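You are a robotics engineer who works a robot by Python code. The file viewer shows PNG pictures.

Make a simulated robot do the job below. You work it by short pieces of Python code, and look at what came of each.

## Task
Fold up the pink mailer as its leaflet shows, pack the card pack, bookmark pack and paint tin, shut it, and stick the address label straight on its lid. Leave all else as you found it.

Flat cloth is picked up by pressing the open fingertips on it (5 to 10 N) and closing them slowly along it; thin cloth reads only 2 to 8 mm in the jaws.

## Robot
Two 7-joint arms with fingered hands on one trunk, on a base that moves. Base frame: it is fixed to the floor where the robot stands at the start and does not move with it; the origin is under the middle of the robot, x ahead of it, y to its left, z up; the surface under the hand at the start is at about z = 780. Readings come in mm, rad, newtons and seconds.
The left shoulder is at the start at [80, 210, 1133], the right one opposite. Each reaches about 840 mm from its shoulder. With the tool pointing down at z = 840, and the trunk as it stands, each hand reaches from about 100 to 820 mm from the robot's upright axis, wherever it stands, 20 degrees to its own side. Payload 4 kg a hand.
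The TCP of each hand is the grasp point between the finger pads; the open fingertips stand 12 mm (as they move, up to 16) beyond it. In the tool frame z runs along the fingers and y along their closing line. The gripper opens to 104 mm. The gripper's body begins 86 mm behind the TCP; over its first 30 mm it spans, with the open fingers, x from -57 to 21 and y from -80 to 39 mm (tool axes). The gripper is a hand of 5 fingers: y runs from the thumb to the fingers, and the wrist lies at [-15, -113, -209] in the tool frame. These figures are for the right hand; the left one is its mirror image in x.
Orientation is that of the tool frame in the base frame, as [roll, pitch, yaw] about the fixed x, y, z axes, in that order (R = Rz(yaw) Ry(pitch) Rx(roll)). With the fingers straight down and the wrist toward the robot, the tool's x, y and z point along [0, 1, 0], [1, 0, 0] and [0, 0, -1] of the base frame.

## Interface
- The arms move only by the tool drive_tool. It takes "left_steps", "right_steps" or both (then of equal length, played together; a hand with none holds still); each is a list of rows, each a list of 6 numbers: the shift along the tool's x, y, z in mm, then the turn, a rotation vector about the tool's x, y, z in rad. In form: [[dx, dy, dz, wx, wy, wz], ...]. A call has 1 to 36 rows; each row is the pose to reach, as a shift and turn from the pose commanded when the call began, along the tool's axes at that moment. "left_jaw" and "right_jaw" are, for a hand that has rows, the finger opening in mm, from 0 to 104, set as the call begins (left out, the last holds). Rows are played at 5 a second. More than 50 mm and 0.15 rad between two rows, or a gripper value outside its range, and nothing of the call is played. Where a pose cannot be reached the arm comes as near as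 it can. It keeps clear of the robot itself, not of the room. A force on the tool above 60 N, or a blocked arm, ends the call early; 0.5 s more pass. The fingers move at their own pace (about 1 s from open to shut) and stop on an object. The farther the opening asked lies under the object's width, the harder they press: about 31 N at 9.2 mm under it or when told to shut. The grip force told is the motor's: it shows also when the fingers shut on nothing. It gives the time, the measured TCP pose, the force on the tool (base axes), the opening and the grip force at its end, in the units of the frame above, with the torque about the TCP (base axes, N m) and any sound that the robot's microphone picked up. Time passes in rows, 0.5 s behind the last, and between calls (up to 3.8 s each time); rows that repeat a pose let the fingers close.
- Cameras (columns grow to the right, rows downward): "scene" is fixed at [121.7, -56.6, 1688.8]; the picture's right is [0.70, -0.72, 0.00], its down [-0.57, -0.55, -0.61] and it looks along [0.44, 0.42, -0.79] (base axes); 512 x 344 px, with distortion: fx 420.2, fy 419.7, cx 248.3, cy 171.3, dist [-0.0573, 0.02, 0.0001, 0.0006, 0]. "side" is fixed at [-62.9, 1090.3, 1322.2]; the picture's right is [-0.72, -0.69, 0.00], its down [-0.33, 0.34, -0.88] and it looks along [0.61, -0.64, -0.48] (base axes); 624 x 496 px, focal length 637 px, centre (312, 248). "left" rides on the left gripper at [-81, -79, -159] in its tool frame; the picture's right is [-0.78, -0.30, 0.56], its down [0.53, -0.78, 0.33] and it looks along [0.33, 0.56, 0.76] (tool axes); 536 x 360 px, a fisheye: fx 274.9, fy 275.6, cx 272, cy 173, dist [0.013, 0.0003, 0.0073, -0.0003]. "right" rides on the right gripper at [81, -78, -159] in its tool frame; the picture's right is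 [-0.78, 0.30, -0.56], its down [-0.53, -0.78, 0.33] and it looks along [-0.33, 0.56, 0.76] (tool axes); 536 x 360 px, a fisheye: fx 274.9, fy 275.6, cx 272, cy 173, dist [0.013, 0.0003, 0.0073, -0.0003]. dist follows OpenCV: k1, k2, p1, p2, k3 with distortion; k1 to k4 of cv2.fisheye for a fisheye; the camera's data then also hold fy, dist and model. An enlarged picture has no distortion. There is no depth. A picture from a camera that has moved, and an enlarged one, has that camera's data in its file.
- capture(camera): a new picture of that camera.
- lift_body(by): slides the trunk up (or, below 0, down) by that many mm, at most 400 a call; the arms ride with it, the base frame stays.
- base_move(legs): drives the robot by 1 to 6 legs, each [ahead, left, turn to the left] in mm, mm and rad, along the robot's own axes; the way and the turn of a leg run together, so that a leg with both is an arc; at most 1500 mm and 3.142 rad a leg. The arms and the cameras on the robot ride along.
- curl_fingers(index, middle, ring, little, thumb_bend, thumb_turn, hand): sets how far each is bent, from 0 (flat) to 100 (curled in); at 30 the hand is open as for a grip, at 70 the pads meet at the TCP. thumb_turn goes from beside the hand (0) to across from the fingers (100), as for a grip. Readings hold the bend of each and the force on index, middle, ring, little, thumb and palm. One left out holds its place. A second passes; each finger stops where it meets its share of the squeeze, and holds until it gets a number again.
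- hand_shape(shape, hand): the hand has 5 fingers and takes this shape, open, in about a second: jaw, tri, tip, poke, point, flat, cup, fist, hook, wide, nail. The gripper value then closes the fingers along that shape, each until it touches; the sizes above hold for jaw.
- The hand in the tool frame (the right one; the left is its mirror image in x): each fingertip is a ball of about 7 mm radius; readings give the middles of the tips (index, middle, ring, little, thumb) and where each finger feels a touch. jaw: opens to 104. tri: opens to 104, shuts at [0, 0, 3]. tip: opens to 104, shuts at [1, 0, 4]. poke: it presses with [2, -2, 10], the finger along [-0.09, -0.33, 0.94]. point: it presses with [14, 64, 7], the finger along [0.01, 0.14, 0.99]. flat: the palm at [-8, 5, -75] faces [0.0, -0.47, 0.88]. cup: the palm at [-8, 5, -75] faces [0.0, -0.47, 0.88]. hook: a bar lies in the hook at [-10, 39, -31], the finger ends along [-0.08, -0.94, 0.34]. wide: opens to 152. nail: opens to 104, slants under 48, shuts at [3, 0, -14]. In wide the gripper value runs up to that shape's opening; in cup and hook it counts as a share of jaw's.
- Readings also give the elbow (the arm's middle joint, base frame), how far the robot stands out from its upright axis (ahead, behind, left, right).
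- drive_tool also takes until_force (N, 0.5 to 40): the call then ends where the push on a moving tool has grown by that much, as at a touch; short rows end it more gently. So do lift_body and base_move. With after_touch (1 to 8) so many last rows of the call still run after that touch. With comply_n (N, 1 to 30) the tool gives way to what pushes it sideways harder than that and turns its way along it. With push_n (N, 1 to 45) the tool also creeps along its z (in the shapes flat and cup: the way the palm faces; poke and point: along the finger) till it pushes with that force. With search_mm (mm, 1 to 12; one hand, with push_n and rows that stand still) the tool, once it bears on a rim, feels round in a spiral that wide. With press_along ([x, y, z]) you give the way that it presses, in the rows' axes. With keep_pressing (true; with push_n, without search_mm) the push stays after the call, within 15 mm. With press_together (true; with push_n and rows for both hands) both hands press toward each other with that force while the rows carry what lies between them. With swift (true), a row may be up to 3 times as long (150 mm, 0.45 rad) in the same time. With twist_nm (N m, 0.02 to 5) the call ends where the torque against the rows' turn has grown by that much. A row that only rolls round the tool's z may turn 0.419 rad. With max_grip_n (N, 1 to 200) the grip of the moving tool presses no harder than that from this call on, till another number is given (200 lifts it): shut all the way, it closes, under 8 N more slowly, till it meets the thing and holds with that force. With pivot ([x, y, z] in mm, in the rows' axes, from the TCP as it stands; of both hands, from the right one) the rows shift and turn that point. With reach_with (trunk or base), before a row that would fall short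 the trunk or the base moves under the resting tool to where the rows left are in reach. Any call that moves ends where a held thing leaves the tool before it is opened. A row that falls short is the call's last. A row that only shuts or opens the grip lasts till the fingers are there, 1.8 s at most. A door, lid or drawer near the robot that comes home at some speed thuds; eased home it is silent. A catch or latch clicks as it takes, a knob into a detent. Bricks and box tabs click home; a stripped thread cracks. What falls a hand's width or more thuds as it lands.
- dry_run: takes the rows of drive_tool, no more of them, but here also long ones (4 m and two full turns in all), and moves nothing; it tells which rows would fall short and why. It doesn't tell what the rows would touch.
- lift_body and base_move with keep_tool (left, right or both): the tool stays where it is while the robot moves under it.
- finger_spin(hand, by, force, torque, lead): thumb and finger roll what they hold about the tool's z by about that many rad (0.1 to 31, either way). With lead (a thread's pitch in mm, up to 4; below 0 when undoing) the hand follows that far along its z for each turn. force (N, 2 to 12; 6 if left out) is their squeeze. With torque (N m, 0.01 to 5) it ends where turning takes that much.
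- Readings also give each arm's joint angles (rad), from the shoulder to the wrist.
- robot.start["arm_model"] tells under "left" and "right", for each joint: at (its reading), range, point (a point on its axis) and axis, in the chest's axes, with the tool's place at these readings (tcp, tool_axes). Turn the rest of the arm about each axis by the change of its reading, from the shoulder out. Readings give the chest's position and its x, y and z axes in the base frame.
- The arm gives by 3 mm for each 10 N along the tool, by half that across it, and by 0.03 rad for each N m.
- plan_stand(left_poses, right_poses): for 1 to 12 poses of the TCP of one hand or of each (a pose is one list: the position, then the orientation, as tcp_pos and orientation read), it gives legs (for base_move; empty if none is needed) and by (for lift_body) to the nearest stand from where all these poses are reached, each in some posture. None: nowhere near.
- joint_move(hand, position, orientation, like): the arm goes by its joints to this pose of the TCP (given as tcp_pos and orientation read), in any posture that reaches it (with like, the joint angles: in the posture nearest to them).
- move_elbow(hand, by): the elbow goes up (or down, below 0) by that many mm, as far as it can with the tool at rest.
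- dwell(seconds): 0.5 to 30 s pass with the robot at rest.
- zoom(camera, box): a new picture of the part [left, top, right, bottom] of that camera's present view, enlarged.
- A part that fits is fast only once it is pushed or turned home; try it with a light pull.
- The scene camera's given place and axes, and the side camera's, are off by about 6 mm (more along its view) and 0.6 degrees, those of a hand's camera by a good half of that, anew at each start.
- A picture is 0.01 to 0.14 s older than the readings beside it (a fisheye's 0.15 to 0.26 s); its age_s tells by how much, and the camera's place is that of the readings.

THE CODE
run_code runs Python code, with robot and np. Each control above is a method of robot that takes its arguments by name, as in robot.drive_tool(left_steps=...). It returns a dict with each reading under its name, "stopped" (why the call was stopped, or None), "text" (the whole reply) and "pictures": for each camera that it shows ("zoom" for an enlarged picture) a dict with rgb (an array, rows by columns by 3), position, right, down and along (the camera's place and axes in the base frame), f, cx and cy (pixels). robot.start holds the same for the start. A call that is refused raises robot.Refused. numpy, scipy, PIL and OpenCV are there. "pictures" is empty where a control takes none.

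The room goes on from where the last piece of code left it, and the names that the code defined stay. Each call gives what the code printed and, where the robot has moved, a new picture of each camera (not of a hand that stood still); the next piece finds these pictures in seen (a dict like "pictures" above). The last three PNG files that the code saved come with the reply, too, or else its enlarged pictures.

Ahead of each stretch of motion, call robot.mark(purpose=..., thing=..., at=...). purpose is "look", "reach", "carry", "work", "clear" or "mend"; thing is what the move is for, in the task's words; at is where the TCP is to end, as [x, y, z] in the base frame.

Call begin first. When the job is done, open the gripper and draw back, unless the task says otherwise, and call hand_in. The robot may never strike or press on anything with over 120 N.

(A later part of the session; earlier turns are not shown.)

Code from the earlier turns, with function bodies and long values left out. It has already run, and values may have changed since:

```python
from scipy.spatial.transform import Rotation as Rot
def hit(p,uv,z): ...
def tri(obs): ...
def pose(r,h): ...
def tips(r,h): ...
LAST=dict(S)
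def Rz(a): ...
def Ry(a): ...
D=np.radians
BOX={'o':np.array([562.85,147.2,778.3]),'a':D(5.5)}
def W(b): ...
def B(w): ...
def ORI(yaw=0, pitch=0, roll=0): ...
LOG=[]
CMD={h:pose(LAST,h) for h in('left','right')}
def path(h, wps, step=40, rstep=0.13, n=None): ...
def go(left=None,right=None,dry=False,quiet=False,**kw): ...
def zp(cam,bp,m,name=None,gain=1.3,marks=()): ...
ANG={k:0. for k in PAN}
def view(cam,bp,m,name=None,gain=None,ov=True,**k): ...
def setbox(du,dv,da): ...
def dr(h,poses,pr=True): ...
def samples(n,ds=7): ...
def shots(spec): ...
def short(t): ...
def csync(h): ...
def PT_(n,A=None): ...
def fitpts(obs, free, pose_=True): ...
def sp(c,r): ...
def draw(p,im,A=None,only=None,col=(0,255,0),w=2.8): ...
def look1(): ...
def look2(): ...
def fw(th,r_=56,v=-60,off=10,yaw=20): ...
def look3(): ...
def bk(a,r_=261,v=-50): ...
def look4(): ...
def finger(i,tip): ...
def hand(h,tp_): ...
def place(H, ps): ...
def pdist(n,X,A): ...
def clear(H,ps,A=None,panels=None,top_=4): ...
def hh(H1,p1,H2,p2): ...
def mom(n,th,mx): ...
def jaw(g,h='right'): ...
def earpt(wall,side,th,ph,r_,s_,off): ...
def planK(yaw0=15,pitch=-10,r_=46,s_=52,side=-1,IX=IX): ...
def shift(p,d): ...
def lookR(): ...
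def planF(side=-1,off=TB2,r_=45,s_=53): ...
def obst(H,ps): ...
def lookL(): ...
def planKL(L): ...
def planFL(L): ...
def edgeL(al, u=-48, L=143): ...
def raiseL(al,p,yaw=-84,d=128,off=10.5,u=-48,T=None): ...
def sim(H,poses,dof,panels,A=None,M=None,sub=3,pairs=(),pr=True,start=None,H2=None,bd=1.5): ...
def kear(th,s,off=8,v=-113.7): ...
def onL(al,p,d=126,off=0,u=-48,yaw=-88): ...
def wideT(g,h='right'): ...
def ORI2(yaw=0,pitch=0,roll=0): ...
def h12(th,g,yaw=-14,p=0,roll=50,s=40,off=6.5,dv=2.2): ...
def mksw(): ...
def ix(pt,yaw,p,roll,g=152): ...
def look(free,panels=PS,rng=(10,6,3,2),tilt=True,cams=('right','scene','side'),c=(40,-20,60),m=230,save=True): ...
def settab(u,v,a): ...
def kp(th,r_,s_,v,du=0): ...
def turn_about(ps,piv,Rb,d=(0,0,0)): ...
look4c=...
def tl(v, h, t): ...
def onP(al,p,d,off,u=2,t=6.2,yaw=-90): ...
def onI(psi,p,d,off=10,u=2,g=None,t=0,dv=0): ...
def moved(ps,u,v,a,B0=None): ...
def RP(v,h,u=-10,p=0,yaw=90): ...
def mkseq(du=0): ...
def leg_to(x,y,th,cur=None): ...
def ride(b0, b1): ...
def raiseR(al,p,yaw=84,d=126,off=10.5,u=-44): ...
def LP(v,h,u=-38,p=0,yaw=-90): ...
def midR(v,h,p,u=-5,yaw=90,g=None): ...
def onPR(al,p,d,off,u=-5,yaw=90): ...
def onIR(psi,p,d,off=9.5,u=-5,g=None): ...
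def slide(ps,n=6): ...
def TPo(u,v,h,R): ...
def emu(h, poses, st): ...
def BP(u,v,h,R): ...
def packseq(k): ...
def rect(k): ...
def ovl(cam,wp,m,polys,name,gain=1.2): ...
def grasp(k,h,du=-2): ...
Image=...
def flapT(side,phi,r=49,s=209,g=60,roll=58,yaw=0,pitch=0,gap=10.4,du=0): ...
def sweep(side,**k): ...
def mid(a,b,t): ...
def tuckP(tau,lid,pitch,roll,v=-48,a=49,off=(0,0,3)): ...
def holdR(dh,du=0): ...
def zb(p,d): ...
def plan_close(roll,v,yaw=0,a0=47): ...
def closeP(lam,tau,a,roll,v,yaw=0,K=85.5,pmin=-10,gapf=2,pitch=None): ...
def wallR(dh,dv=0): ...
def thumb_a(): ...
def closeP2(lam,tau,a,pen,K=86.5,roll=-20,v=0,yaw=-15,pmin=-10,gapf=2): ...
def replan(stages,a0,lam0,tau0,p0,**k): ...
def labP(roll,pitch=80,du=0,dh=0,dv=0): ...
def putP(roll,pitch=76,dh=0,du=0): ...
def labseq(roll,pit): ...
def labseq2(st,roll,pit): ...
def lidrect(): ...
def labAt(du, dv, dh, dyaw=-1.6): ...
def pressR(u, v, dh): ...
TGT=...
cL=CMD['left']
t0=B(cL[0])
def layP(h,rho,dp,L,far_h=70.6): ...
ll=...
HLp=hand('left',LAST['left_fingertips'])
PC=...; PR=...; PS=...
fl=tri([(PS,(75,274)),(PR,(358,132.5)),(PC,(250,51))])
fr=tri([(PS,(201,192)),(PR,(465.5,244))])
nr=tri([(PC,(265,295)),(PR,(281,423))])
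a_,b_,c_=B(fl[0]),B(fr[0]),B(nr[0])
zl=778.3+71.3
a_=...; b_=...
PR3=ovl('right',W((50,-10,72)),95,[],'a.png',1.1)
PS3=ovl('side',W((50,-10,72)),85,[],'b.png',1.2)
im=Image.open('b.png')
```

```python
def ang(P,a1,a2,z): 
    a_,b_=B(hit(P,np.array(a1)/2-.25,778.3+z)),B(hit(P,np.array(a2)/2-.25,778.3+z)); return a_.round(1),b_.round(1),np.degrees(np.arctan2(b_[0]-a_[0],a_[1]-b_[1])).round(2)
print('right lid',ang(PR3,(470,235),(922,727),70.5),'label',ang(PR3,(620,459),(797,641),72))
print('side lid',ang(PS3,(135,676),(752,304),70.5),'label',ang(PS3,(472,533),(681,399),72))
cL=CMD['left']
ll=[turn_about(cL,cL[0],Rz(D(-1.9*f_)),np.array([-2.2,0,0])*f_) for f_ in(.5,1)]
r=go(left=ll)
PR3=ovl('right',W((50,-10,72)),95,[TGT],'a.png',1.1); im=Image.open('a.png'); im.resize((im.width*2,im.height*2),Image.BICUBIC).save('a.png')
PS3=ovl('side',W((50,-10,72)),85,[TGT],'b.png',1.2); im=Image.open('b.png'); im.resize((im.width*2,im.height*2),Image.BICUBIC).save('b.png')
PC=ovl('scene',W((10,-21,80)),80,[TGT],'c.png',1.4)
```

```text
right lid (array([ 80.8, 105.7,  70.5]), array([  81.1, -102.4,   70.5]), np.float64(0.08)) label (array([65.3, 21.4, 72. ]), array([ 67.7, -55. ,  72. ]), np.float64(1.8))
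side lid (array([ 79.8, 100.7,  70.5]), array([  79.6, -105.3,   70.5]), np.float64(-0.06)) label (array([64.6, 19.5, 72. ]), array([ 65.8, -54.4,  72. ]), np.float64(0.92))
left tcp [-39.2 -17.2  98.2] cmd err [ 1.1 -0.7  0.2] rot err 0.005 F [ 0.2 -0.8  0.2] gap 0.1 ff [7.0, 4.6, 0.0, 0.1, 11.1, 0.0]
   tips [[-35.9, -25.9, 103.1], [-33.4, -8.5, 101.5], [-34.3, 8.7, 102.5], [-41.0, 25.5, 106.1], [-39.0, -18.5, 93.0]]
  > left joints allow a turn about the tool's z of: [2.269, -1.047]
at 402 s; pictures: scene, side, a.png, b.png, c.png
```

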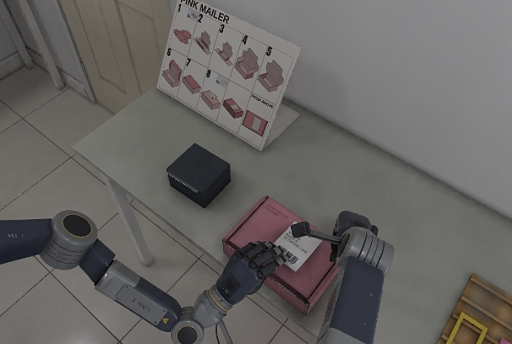

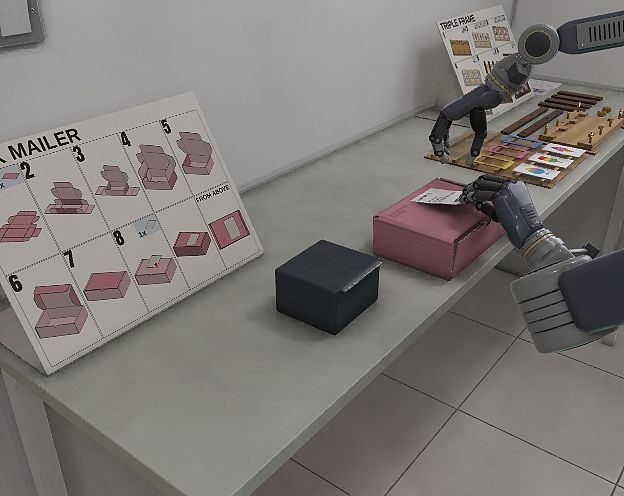

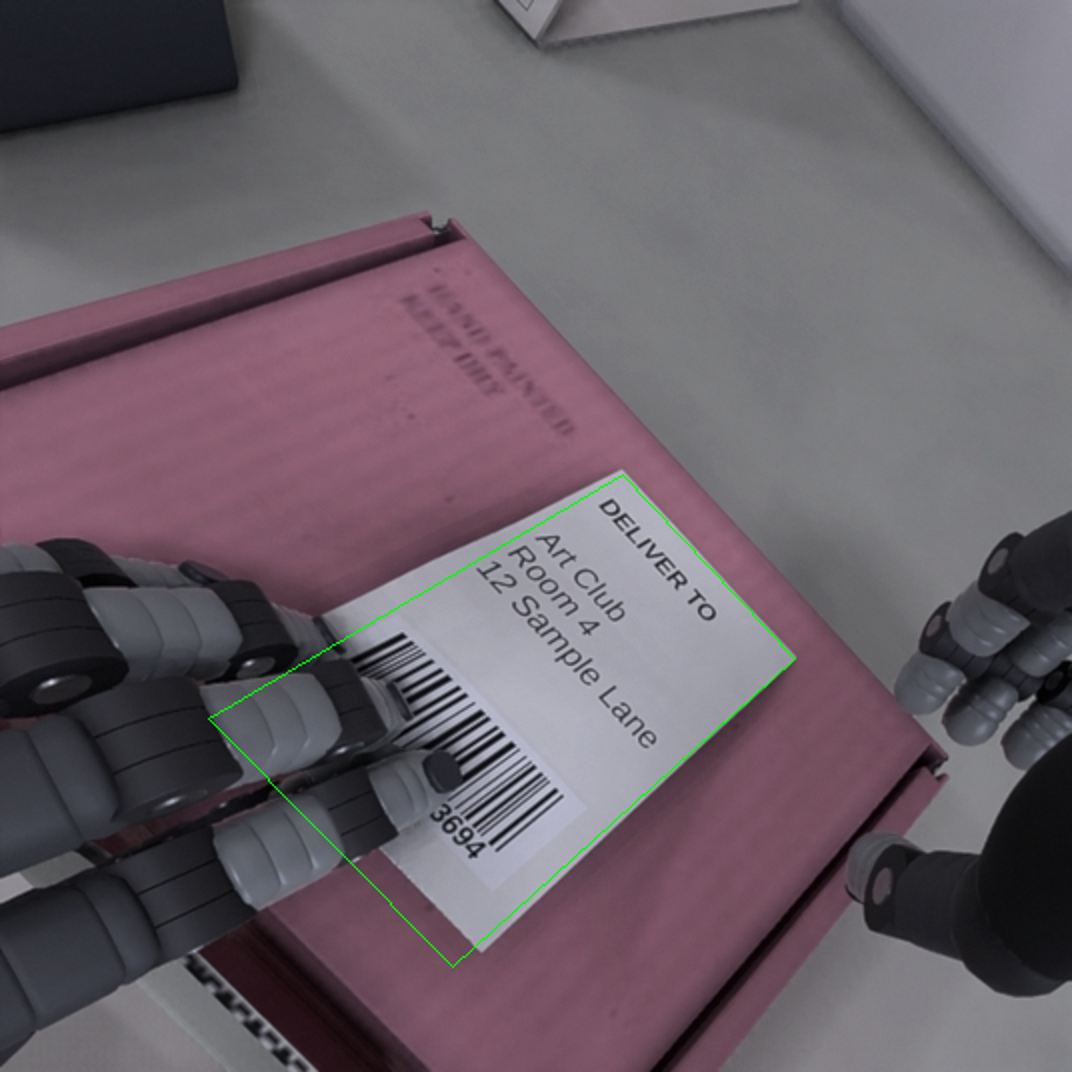

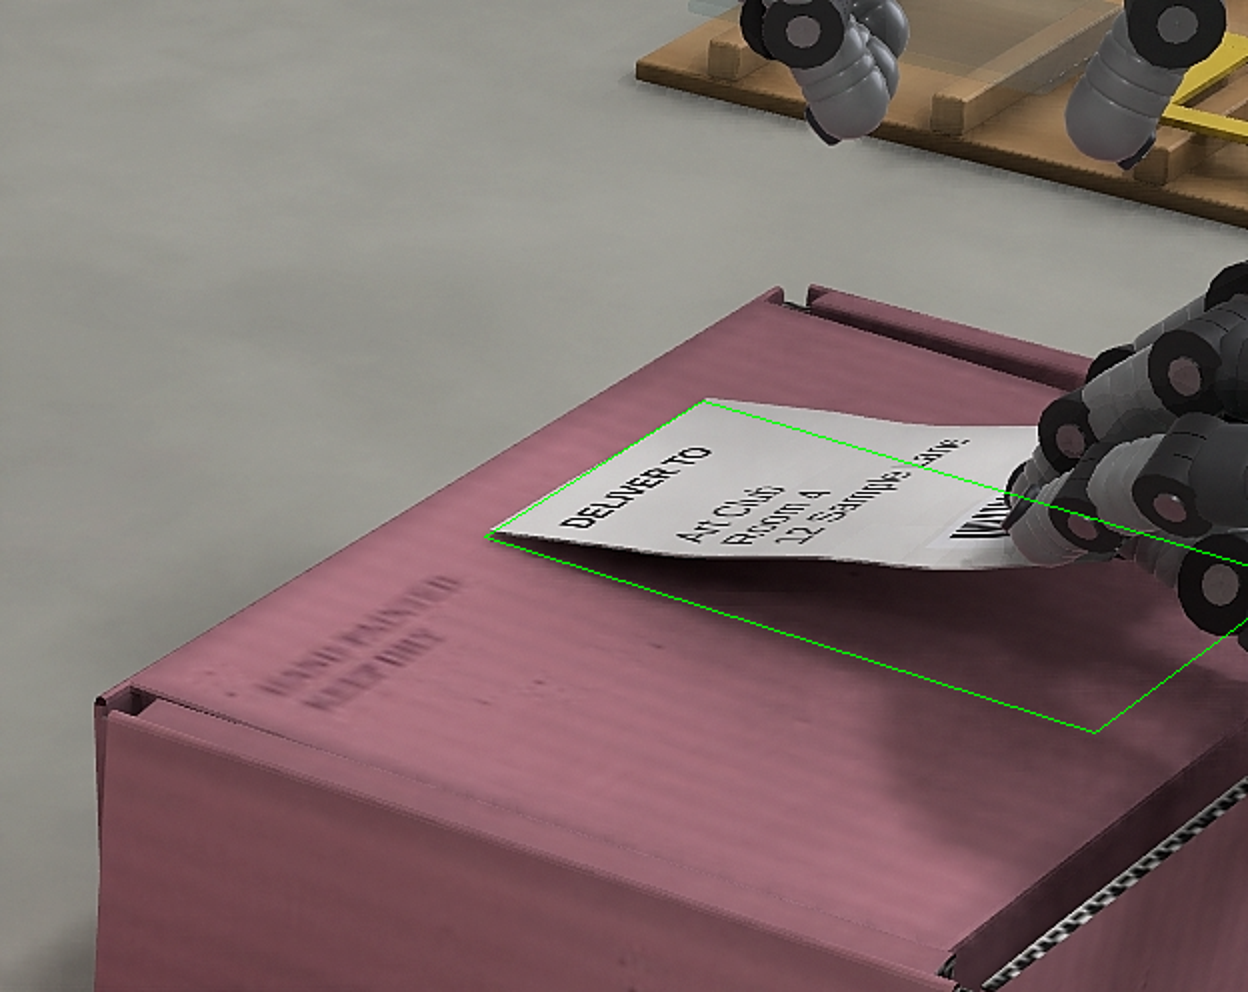

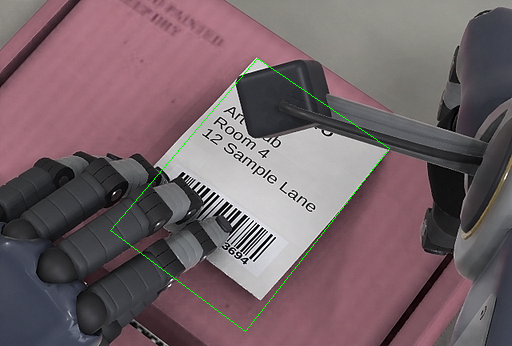

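```python
HR10=hand('right',jaw(10))
def pressR(u,v,dh,R=None,g=10):
    R=ORI(12,-10,5) if R is None else R; T=jaw(g)@R.T
    return BP(u-T[1,0],v-T[1,1],67.5+(u+67.5)*3.5/147+8.3+dh-T[1,2],R)
print((jaw(10)@ORI(12,-10,5).T).round(1))
rr=path('right',[pressR(56,-60,32),pressR(54,-23,18),pressR(54,-21,7)+(11,),pressR(54,-21,1)+(6,),pressR(54,-21,-4)+(2.5,)],step=25)
HLp=hand('left',LAST['left_fingertips']); print(min(hh(HLp,pose(LAST,'left'),HR10,p) for p in rr))
if dr('right',rr).startswith('every'):
    robot.mark(purpose='work',thing='address label',at=rr[-1][0].round().tolist())
    r=go(right=rr,right_jaw=10); print('left F',LAST['left_contact_force'])
    PR=ovl('right',W((15,-21,75)),70,[TGT],'a.png',1.1); PS=ovl('side',W((15,-21,78)),65,[TGT],'b.png',1.2); PC=ovl('scene',W((10,-21,80)),80,[TGT],'c.png',1.4)
```

```text
[[  9.6   8.7  -5.1]
 [ 13.   -7.9  -7. ]
 [ 18.1 -23.9  -4.9]
 [ 24.2 -39.5   5.7]
 [-13.   -2.7  -0.7]]
(40.0, 'mid3', 'th2')
every row is in reach
right tcp [ 42.1 -12.1  85.8] cmd err [1.1 1.  4.1] rot err 0.007 F [0.5 0.7 5.2] gap 9.5 ff [3.4, 2.4, 0.1, 0.1, 0.1, 0.0]
   tips [[50.8, -3.1, 80.2], [55.2, -20.9, 80.7], [60.1, -35.3, 80.7], [67.7, -50.4, 91.4], [29.8, -15.3, 84.9]]
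  > right joints allow a turn about the tool's z of: [1.745, -1.047]
left F [1.9, 0.4, -1.4]
at 404 s; pictures: scene, right, side, a.png, b.png, c.png
```

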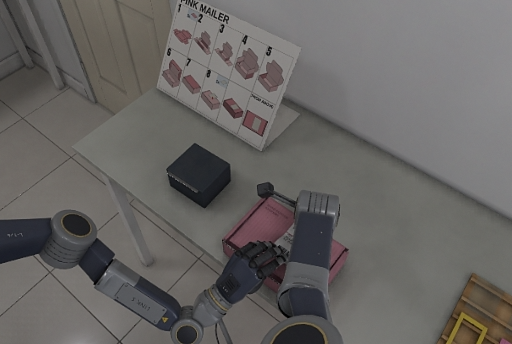

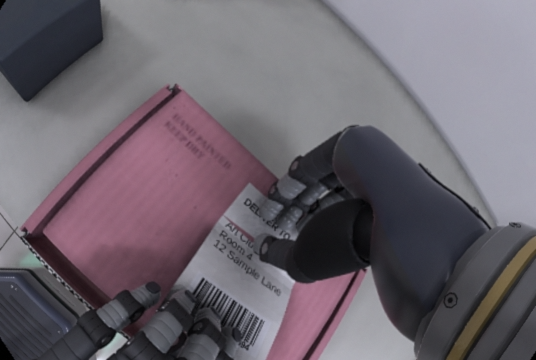

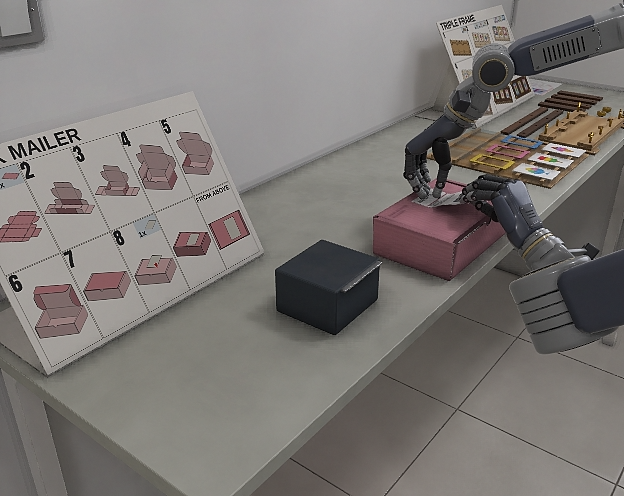

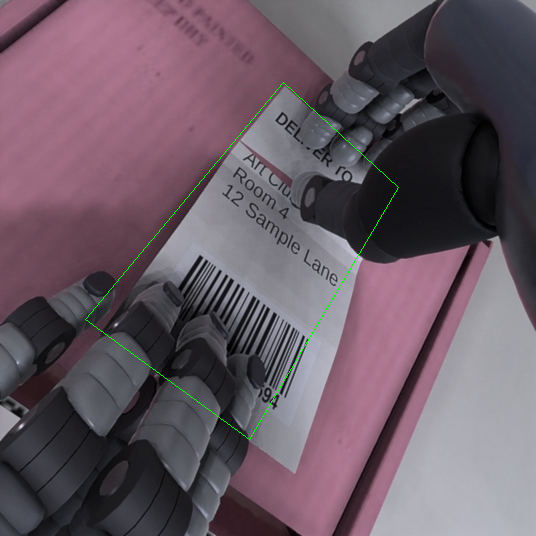

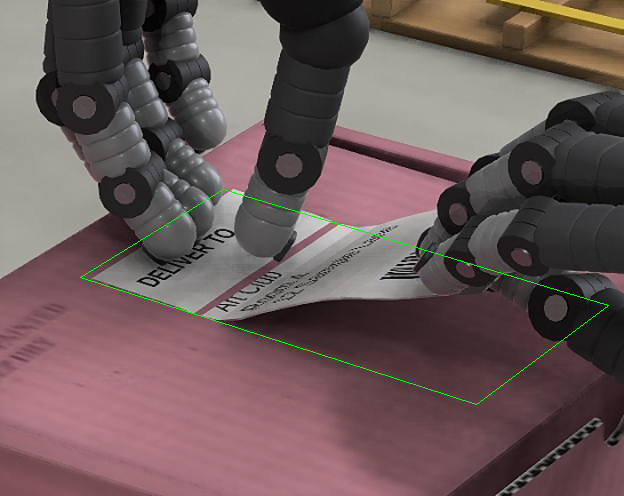

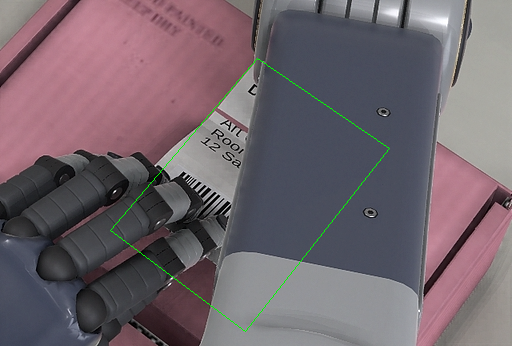

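```python
cL=CMD['left']
ll=path('left',[shift(cL,(0,0,3)),shift(cL,(-7,0,6)),shift(cL,(-22,0,7)),shift(cL,(-50,4,12)),shift(cL,(-85,25,22))],step=45)
HL10=hand('left',jaw(10,'left')); print([clear(HL10,p,panels=['F','lid'],top_=1)[0] for p in ll])
rr=[pressR(54,-21,-6),pressR(54,-21,-7.5)]+[pressR(54,-21,-7.5)]*(len(ll)-2)
if go(left=ll,right=rr,dry=True)['text'].startswith('every'):
    robot.mark(purpose='clear',thing='address label',at=ll[-1][0].round().tolist())
    r=go(left=ll,right=rr,left_jaw=10)
    PR=ovl('right',W((5,-21,72)),70,[TGT],'a.png',1.1); PS=ovl('side',W((5,-21,75)),65,[TGT],'b.png',1.2)
```

```text
[(3.0, 'lid', 'th2'), (6.4, 'lid', 'th2'), (8.0, 'F', 'th2'), (19.8, 'F', 'th3'), (48.6, 'F', 'th3')]
5 rows: every row is in reach
left fingertips at the last pose, as now bent (base frame): [[360.0, 170.0, 903.0], [360.0, 188.0, 903.0], [358.0, 205.0, 903.0], [349.0, 221.0, 906.0], [356.0, 178.0, 893.0]]
right fingertips at the last pose, as now bent (base frame): [[530.0, 181.0, 851.0], [535.0, 165.0, 851.0], [542.0, 150.0, 852.0], [551.0, 136.0, 862.0], [509.0, 168.0, 856.0]]
left tcp [-125.6    9.4  118.6] cmd err [-0.3  0.9 -1.4] rot err 0.004 F [-0.6 -0.1 -1.3] gap 9.9 ff [0.1, 0.0, 0.0, 0.0, 1.0, 0.0]
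   tips [[-120.7, 0.6, 130.0], [-116.9, 17.6, 129.6], [-117.2, 34.1, 132.8], [-124.9, 50.1, 139.0], [-125.4, 10.7, 104.8]]
right tcp [ 42.1 -11.9  86.2] cmd err [1.2 1.2 8. ] rot err 0.007 F [-4.8 -1.1 14.6] gap 8.5 ff [7.4, 7.3, 0.0, 0.0, 0.0, 0.0]
   tips [[49.8, -4.2, 80.8], [55.2, -20.7, 81.1], [60.0, -35.2, 81.2], [67.6, -50.3, 91.9], [29.8, -15.1, 85.3]]
  > left joints allow a turn about the tool's z of: [2.443, -1.396]
  > right joints allow a turn about the tool's z of: [1.745, -1.047]
at 406 s; pictures: scene, left, side, a.png, b.png
```

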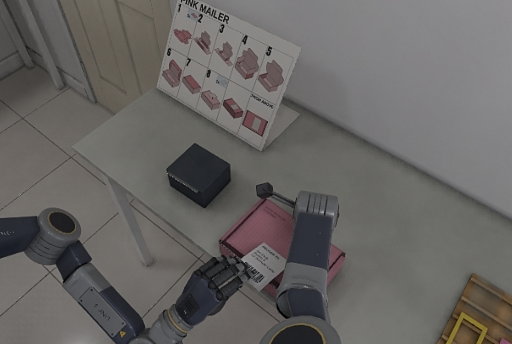

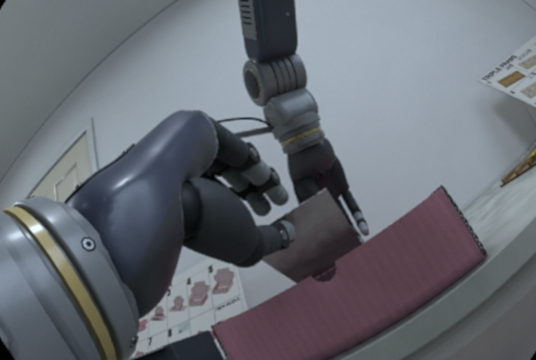

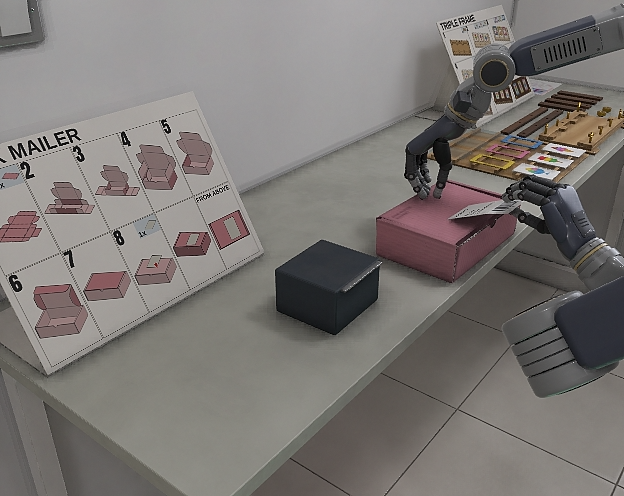

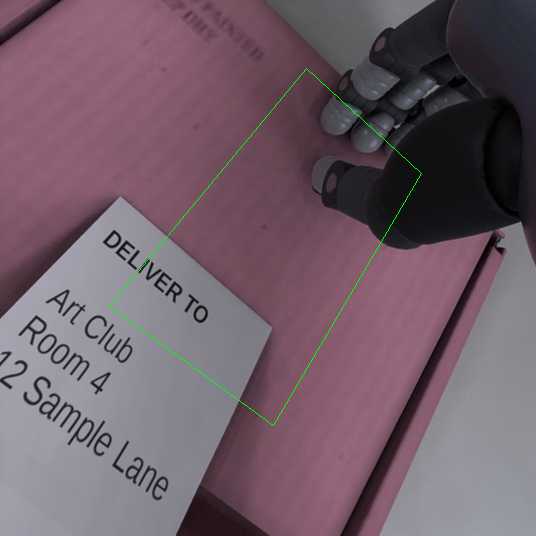

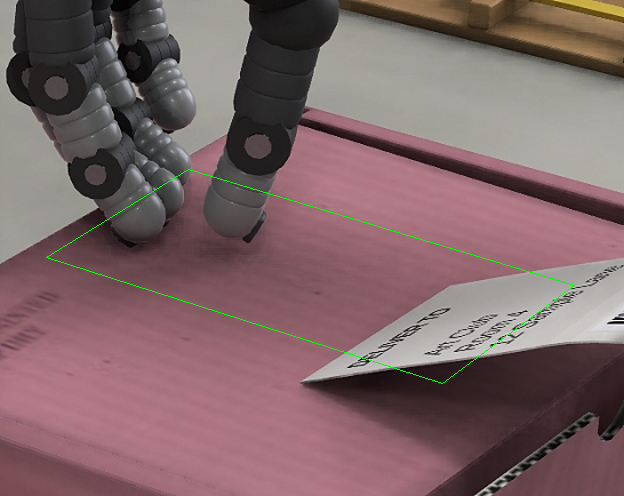

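```python
th_=B(tips(LAST,'left')[4]); print(th_, LAST['left_fingertips']); print([ (k,LAST[k]) for k in LAST if k.startswith('left') and ('touch' in k or 'grip' in k or 'force' in k or 'torque' in k)])
print(LOG[-1]['text'][-1500:])
PL=zp('left',th_+[15,-15,5],45,'a.png',1.3); PC=zp('scene',th_+[40,-15,-5],75,'b.png',1.4); PS=zp('side',th_+[40,-15,-5],60,'c.png',1.25)
```

```text
[-125.41454158   10.65151874  104.83128897] [[-6.4, 13.0, 4.3], [10.9, 11.2, 4.5], [27.1, 12.2, 0.1], [41.4, 15.0, -11.8], [0.1, -13.6, 2.5]]
[('left_contact_force', [-0.6, -0.2, -1.3]), ('left_torque', [0.01, 0.0, -0.02]), ('left_grasp_force', 0.0), ('left_finger forces', [0.1, 0.0, 0.0, 0.0, 1.0, 0.0]), ('left_mean force', [0.68, 0.06, 2.68]), ('left_touch', [None, None, None, None, [2.1, -8.1, 3.5]])]
.085, 1.427]
left_contact_force: [-0.6, -0.2, -1.3]
left_torque: [0.01, 0.0, -0.02]
left_finger_gap: 9.9
left_grasp_force: 0.0
left_shape: jaw
left_bend: [66.0, 66.0, 67.0, 66.0, 66.0, 100.0]
left_finger forces: [0.1, 0.0, 0.0, 0.0, 1.0, 0.0]
left_fingertips: [[-6.4, 13.0, 4.3], [10.9, 11.2, 4.5], [27.1, 12.2, 0.1], [41.4, 15.0, -11.8], [0.1, -13.6, 2.5]]
left_touch: [-, -, -, -, [2.1, -8.1, 3.5]]
left_joint angles: [-0.195, 0.721, -1.689, 1.21, -1.307, -1.517, 1.892]
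left_elbow: [128.0, 520.5, 917.2]
right_tcp_pos: [523.3, 172.9, 864.5]
right_orientation: [-2.973, -0.085, 1.867]
right_contact_force: [-4.7, -1.5, 14.6]
right_torque: [0.0, -0.09, -0.02]
right_finger_gap: 8.5
right_grasp_force: 0.0
right_shape: jaw
right_bend: [67.0, 68.0, 66.0, 66.0, 67.0, 100.0]
right_finger forces: [7.4, 7.3, 0.0, 0.0, 0.0, 0.0]
right_fingertips: [[5.5, 10.0, 4.3], [-11.7, 11.5, 2.2], [-26.8, 13.0, 0.6], [-42.2, 15.2, -12.0], [-0.6, -12.4, 3.0]]
right_touch: [[2.6, 12.0, 12.0], [-14.9, 8.0, 10.8], -, -, -]
right_joint angles: [0.524, 1.749, -2.11, 1.086, 1.96, -0.712, 0.276]
right_elbow: [226.2, -35.0, 1202.7]
left joints allow a turn about the tool's z of: [2.443, -1.396]
right joints allow a turn about the tool's z of: [1.745, -1.047]
trunk travel left (down, up): [-515.0, 325.0]
robot x, y, heading: [-131.0, 303.9, 0.095]
stands out: [699.0, 270.0, 285.0, 447.0]
chest position: [-130.6, 303.2, 1140.3]
chest axes: [[0.9956, 0.094, -0.0002], [-0.094, 0.9956, 0.0006], [0.0003, -0.0005, 1.0]]
at 406 s; pictures: a.png, b.png, c.png
```

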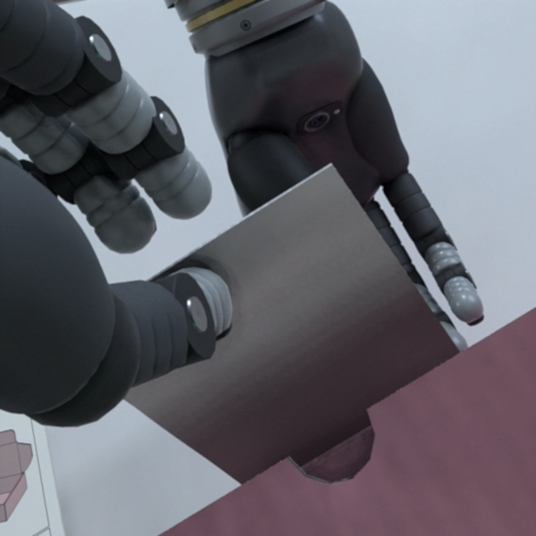

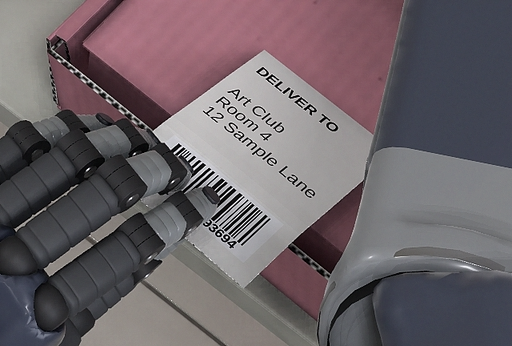

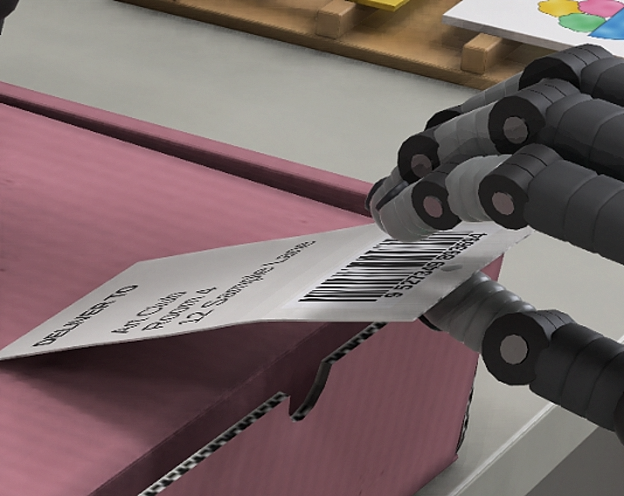

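```python
PR=zp('right',(-60,5,85),85,'a.png',1.1); PS=zp('side',(-65,5,90),75,'c.png',1.25)
for n_ in 'ac':
    im=Image.open(n_+'.png'); im.resize((im.width*2,im.height*2),Image.BICUBIC).save(n_+'.png')
nr=tri([(PC,(248,288)),(PL,(331,164))]); print('nearR',B(nr[0]).round(1),nr[1])
pl,Rl=pose(LAST,'left'); tt=np.array(LAST['left_fingertips'])[4]
print('now, in tool axes from thumb',((nr[0]-pl)@Rl-tt).round(1))
for L_ in LOG[-6:]:
    if 'left_tcp_pos' in L_:
        p_,R_=pose(L_,'left'); print(B(p_).round(1),L_['left_finger forces'],L_['left_touch'],L_['left_fingertips'][4],((W((-44,-60.2,95.7))-p_)@R_-L_['left_fingertips'][4]).round(1))
```

```text
nearR [-130.9  -31.9  112.8] [2.3, 2.3]
now, in tool axes from thumb [-41.9  12.2   2.1]
[-51.9 248.7 124.4] [6.8, 4.9, 0.2, 0.1, 11.6, 0.1] [[-7.1, 0.9, 3.2], [10.2, -0.3, 2.7], None, None, [0.1, -0.1, 3.2]] [-1.7, -4.9, 1.5] [-303.   -23.5   50.1]
[-36.3 -16.5 119.3] [6.0, 4.7, 0.0, 0.0, 10.9, 0.0] [[-6.1, 2.4, 4.1], [9.6, -0.8, 3.1], None, None, [-0.5, 0.1, 3.7]] [-1.7, -4.9, 1.5] [-42.1 -19.5   0.4]
[-38.  -16.7  97.8] [6.8, 4.8, 0.0, 0.1, 11.2, 0.1] [[-6.5, 0.3, 4.0], [8.9, -0.8, 3.3], None, None, [0.3, -0.2, 3.2]] [-1.7, -4.9, 1.5] [-42.1   7.2   0.9]
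[-39.2 -17.2  98.2] [7.0, 4.6, 0.0, 0.1, 11.1, 0.0] [[-7.0, 1.0, 4.4], [9.6, -0.6, 3.0], None, None, [-0.1, -0.2, 2.8]] [-1.7, -4.9, 1.5] [-41.3   7.    3.3]
[-39.  -16.9  98.4] [7.0, 4.2, 0.0, 0.1, 11.1, 0.0] [[-7.1, 1.0, 3.7], [9.1, -0.7, 2.4], None, None, [0.3, -0.1, 3.2]] [-1.7, -4.9, 1.5] [-41.7   6.8   3.2]
[-125.6    9.4  118.6] [0.1, 0.0, 0.0, 0.0, 1.0, 0.0] [None, None, None, None, [2.1, -8.1, 3.5]] [0.1, -13.6, 2.5] [-50.9  13.5  94.7]
at 406 s; pictures: a.png, c.png
```

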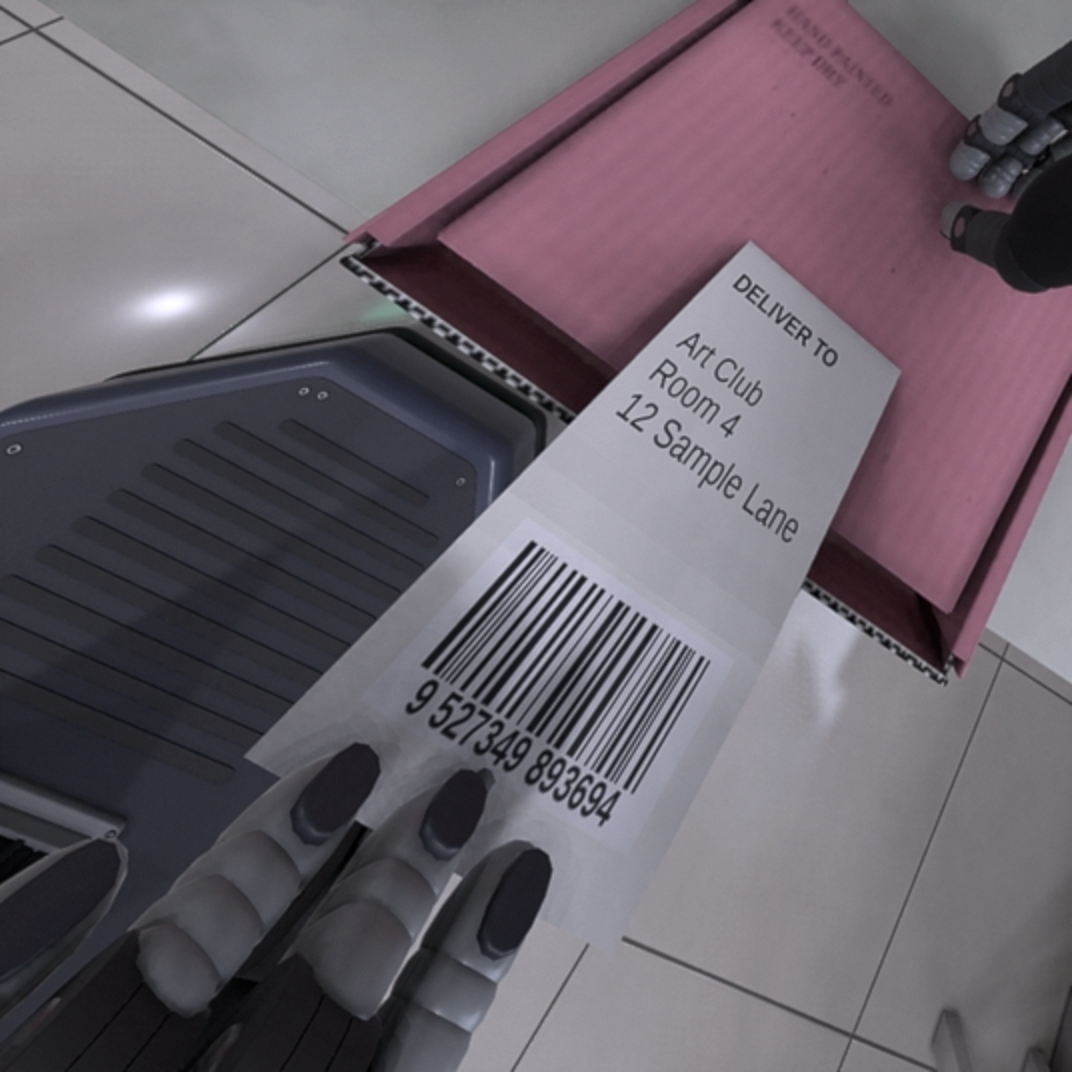

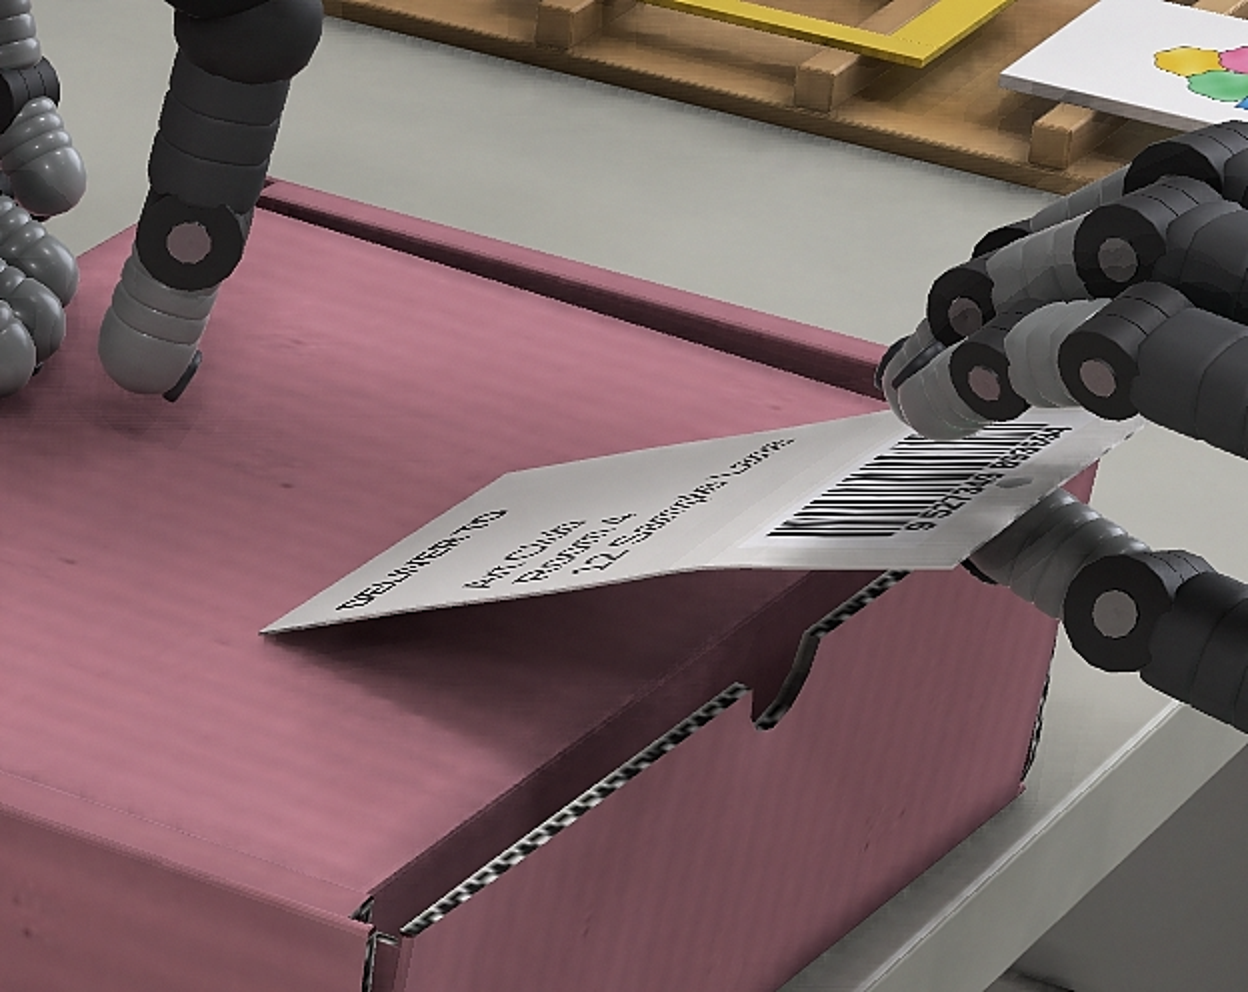

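```python
print('lid front L',B(tri([(PR,(437/2,238/2)),(PS,(372/2,895/2))])[0]),'F top L',B(tri([(PR,(343/2,262/2)),(PS,(405/2,935/2))])[0]))
for uv in((437,238),(950,612),(343,262),(948,680)): print(B(hit(PR,np.array(uv)/2,778.3+68.5)).round(1))
print('label farL',B(tri([(PR,(752/2,240/2)),(PS,(260/2,633/2))])[0]),'farR',B(tri([(PR,(900/2,372/2)),(PS,(508/2,473/2))])[0]),'nearL',B(tri([(PR,(244/2,757/2)),(PS,(953/2,569/2))])[0]),'nearR',B(tri([(PR,(620/2,950/2)),(PS,(1143/2,424/2))])[0]))
view('side',(0,20,45),140,'a.png'); view('scene',(0,20,45),150,'b.png'); view('right',(0,40,60),140,'c.png')
for n_ in 'abc':
    im=Image.open(n_+'.png'); im.resize((im.width*2,im.height*2),Image.BICUBIC).save(n_+'.png')
```

```text
lid front L [-74.66514756 106.38965772  68.2       ] F top L [-87.22445404 116.52986585  70.2       ]
[-72.3 107.3  68.5]
[ -77.3 -103.5   68.5]
[-87.6 117.3  68.5]
[ -92.5 -114.3   68.5]
label farL [-23.16521679  39.11524111  68.4       ] farR [-26.88403433 -37.35318634  68.7       ] nearL [-130.31186245   44.42996823  112.7       ] nearR [-130.11062828  -31.9819386   110.7       ]
at 406 s; pictures: a.png, b.png, c.png
```

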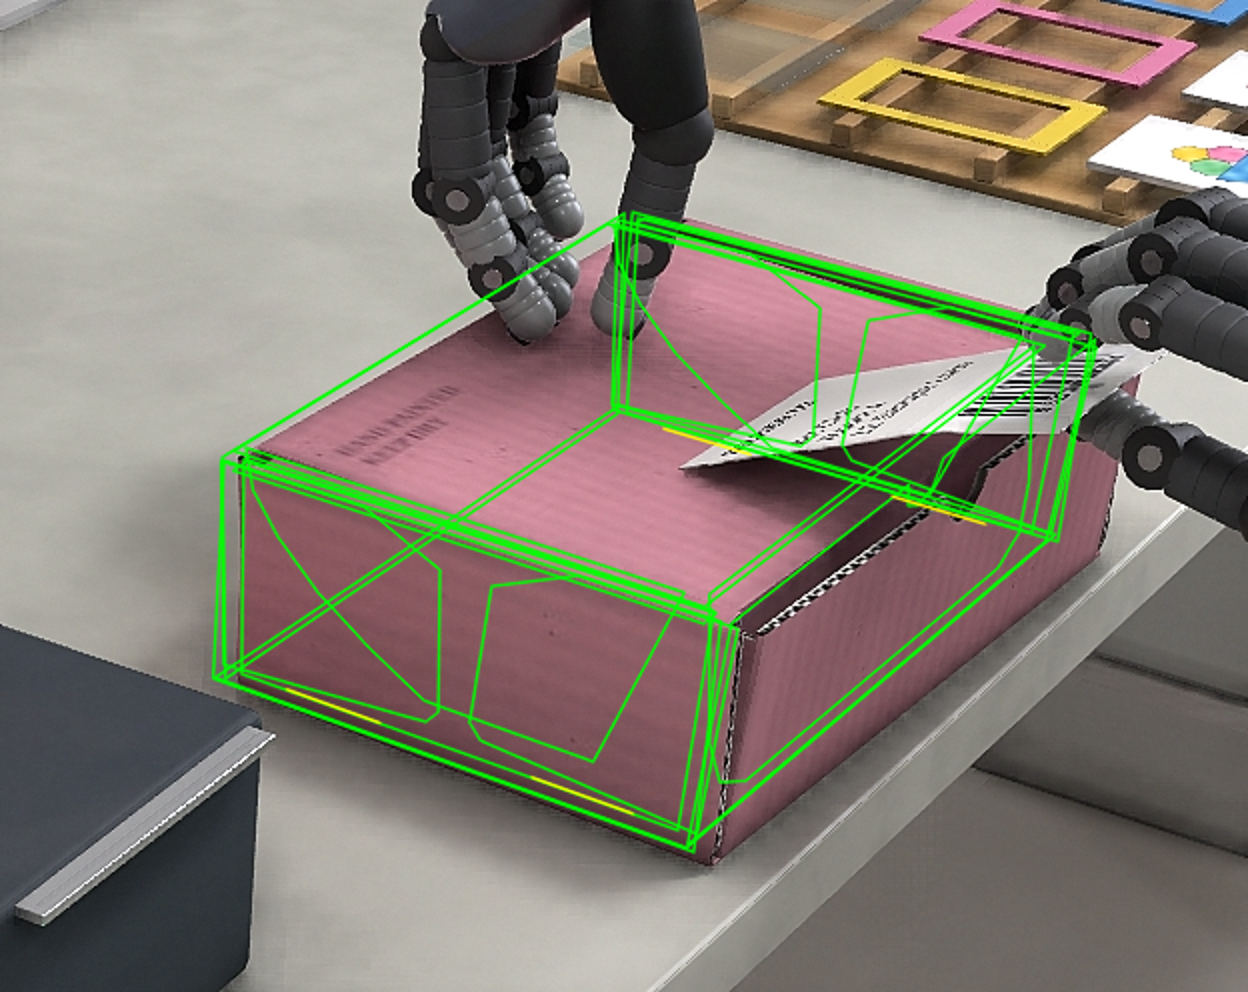

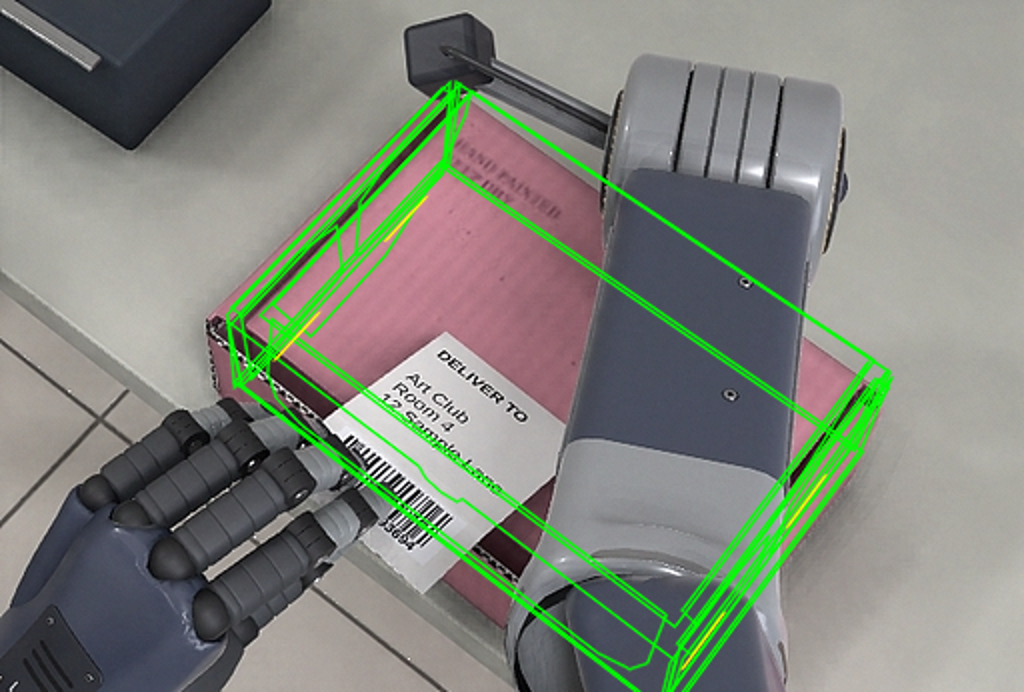

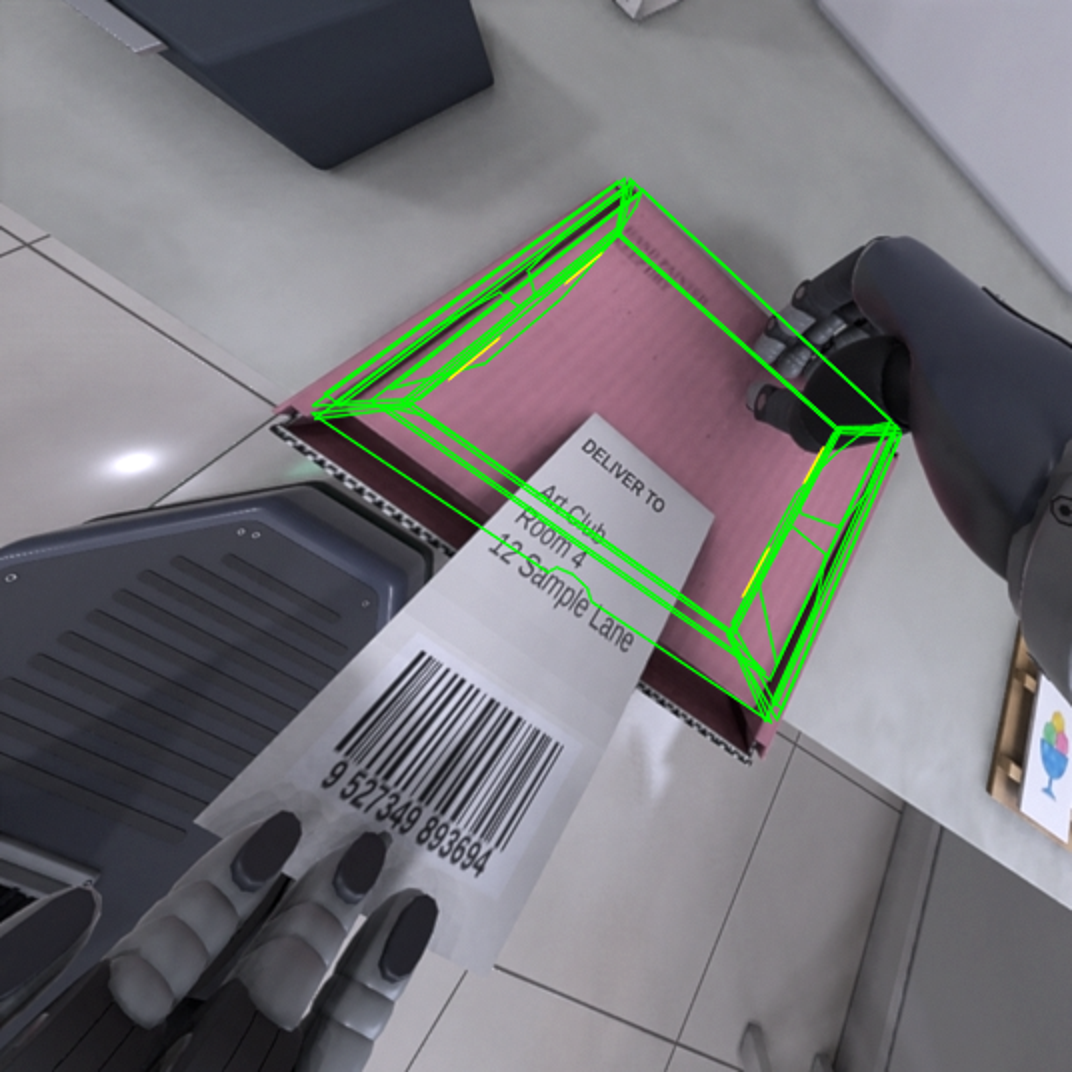

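```python
rr=path('right',[pressR(53,-21,2)+(5,),pressR(52,-26,16),pressR(50,-92,36)],step=25)
robot.mark(purpose='mend',thing='address label',at=rr[-1][0].round().tolist())
r=go(right=rr)
setbox(-10,0,-1.3); ANG.update(K=86,lid=95.3,tuck=83,F=85.8)
look4c(['K','F'],rng=(6,3,2),panels=['F','K','oR','oL'],c=(0,0,45),show=())
QC=ovl('scene',W((5,0,70)),135,[lidrect()],'a.png',1.5); QS=ovl('side',W((5,0,60)),125,[lidrect()],'b.png',1.3); QR=ovl('right',W((5,0,70)),130,[lidrect()],'c.png',1.2)
for n_ in 'abc':
    im=Image.open(n_+'.png'); im.resize((im.width*2,im.height*2),Image.BICUBIC).save(n_+'.png')
```

```text
right tcp [ 37.8 -84.5 121.4] cmd err [ 0.9 -0.4 -0.2] rot err 0.004 F [-0.2  0.3 -0.1] gap 9.7 ff [0.0, 0.0, 0.0, 0.0, 0.0, 0.0]
   tips [[47.7, -76.0, 115.7], [51.0, -92.8, 115.4], [55.7, -107.8, 116.2], [63.3, -123.0, 126.8], [25.5, -87.6, 120.5]]
  > right joints allow a turn about the tool's z of: [0.0, -1.047]
box in TAB [-89.3  43.6] -2.01 deg {'K': np.float64(82.5), 'F': np.float64(86.6)} inliers 282 of 474
at 408 s; pictures: scene, right, side, a.png, b.png, c.png
```

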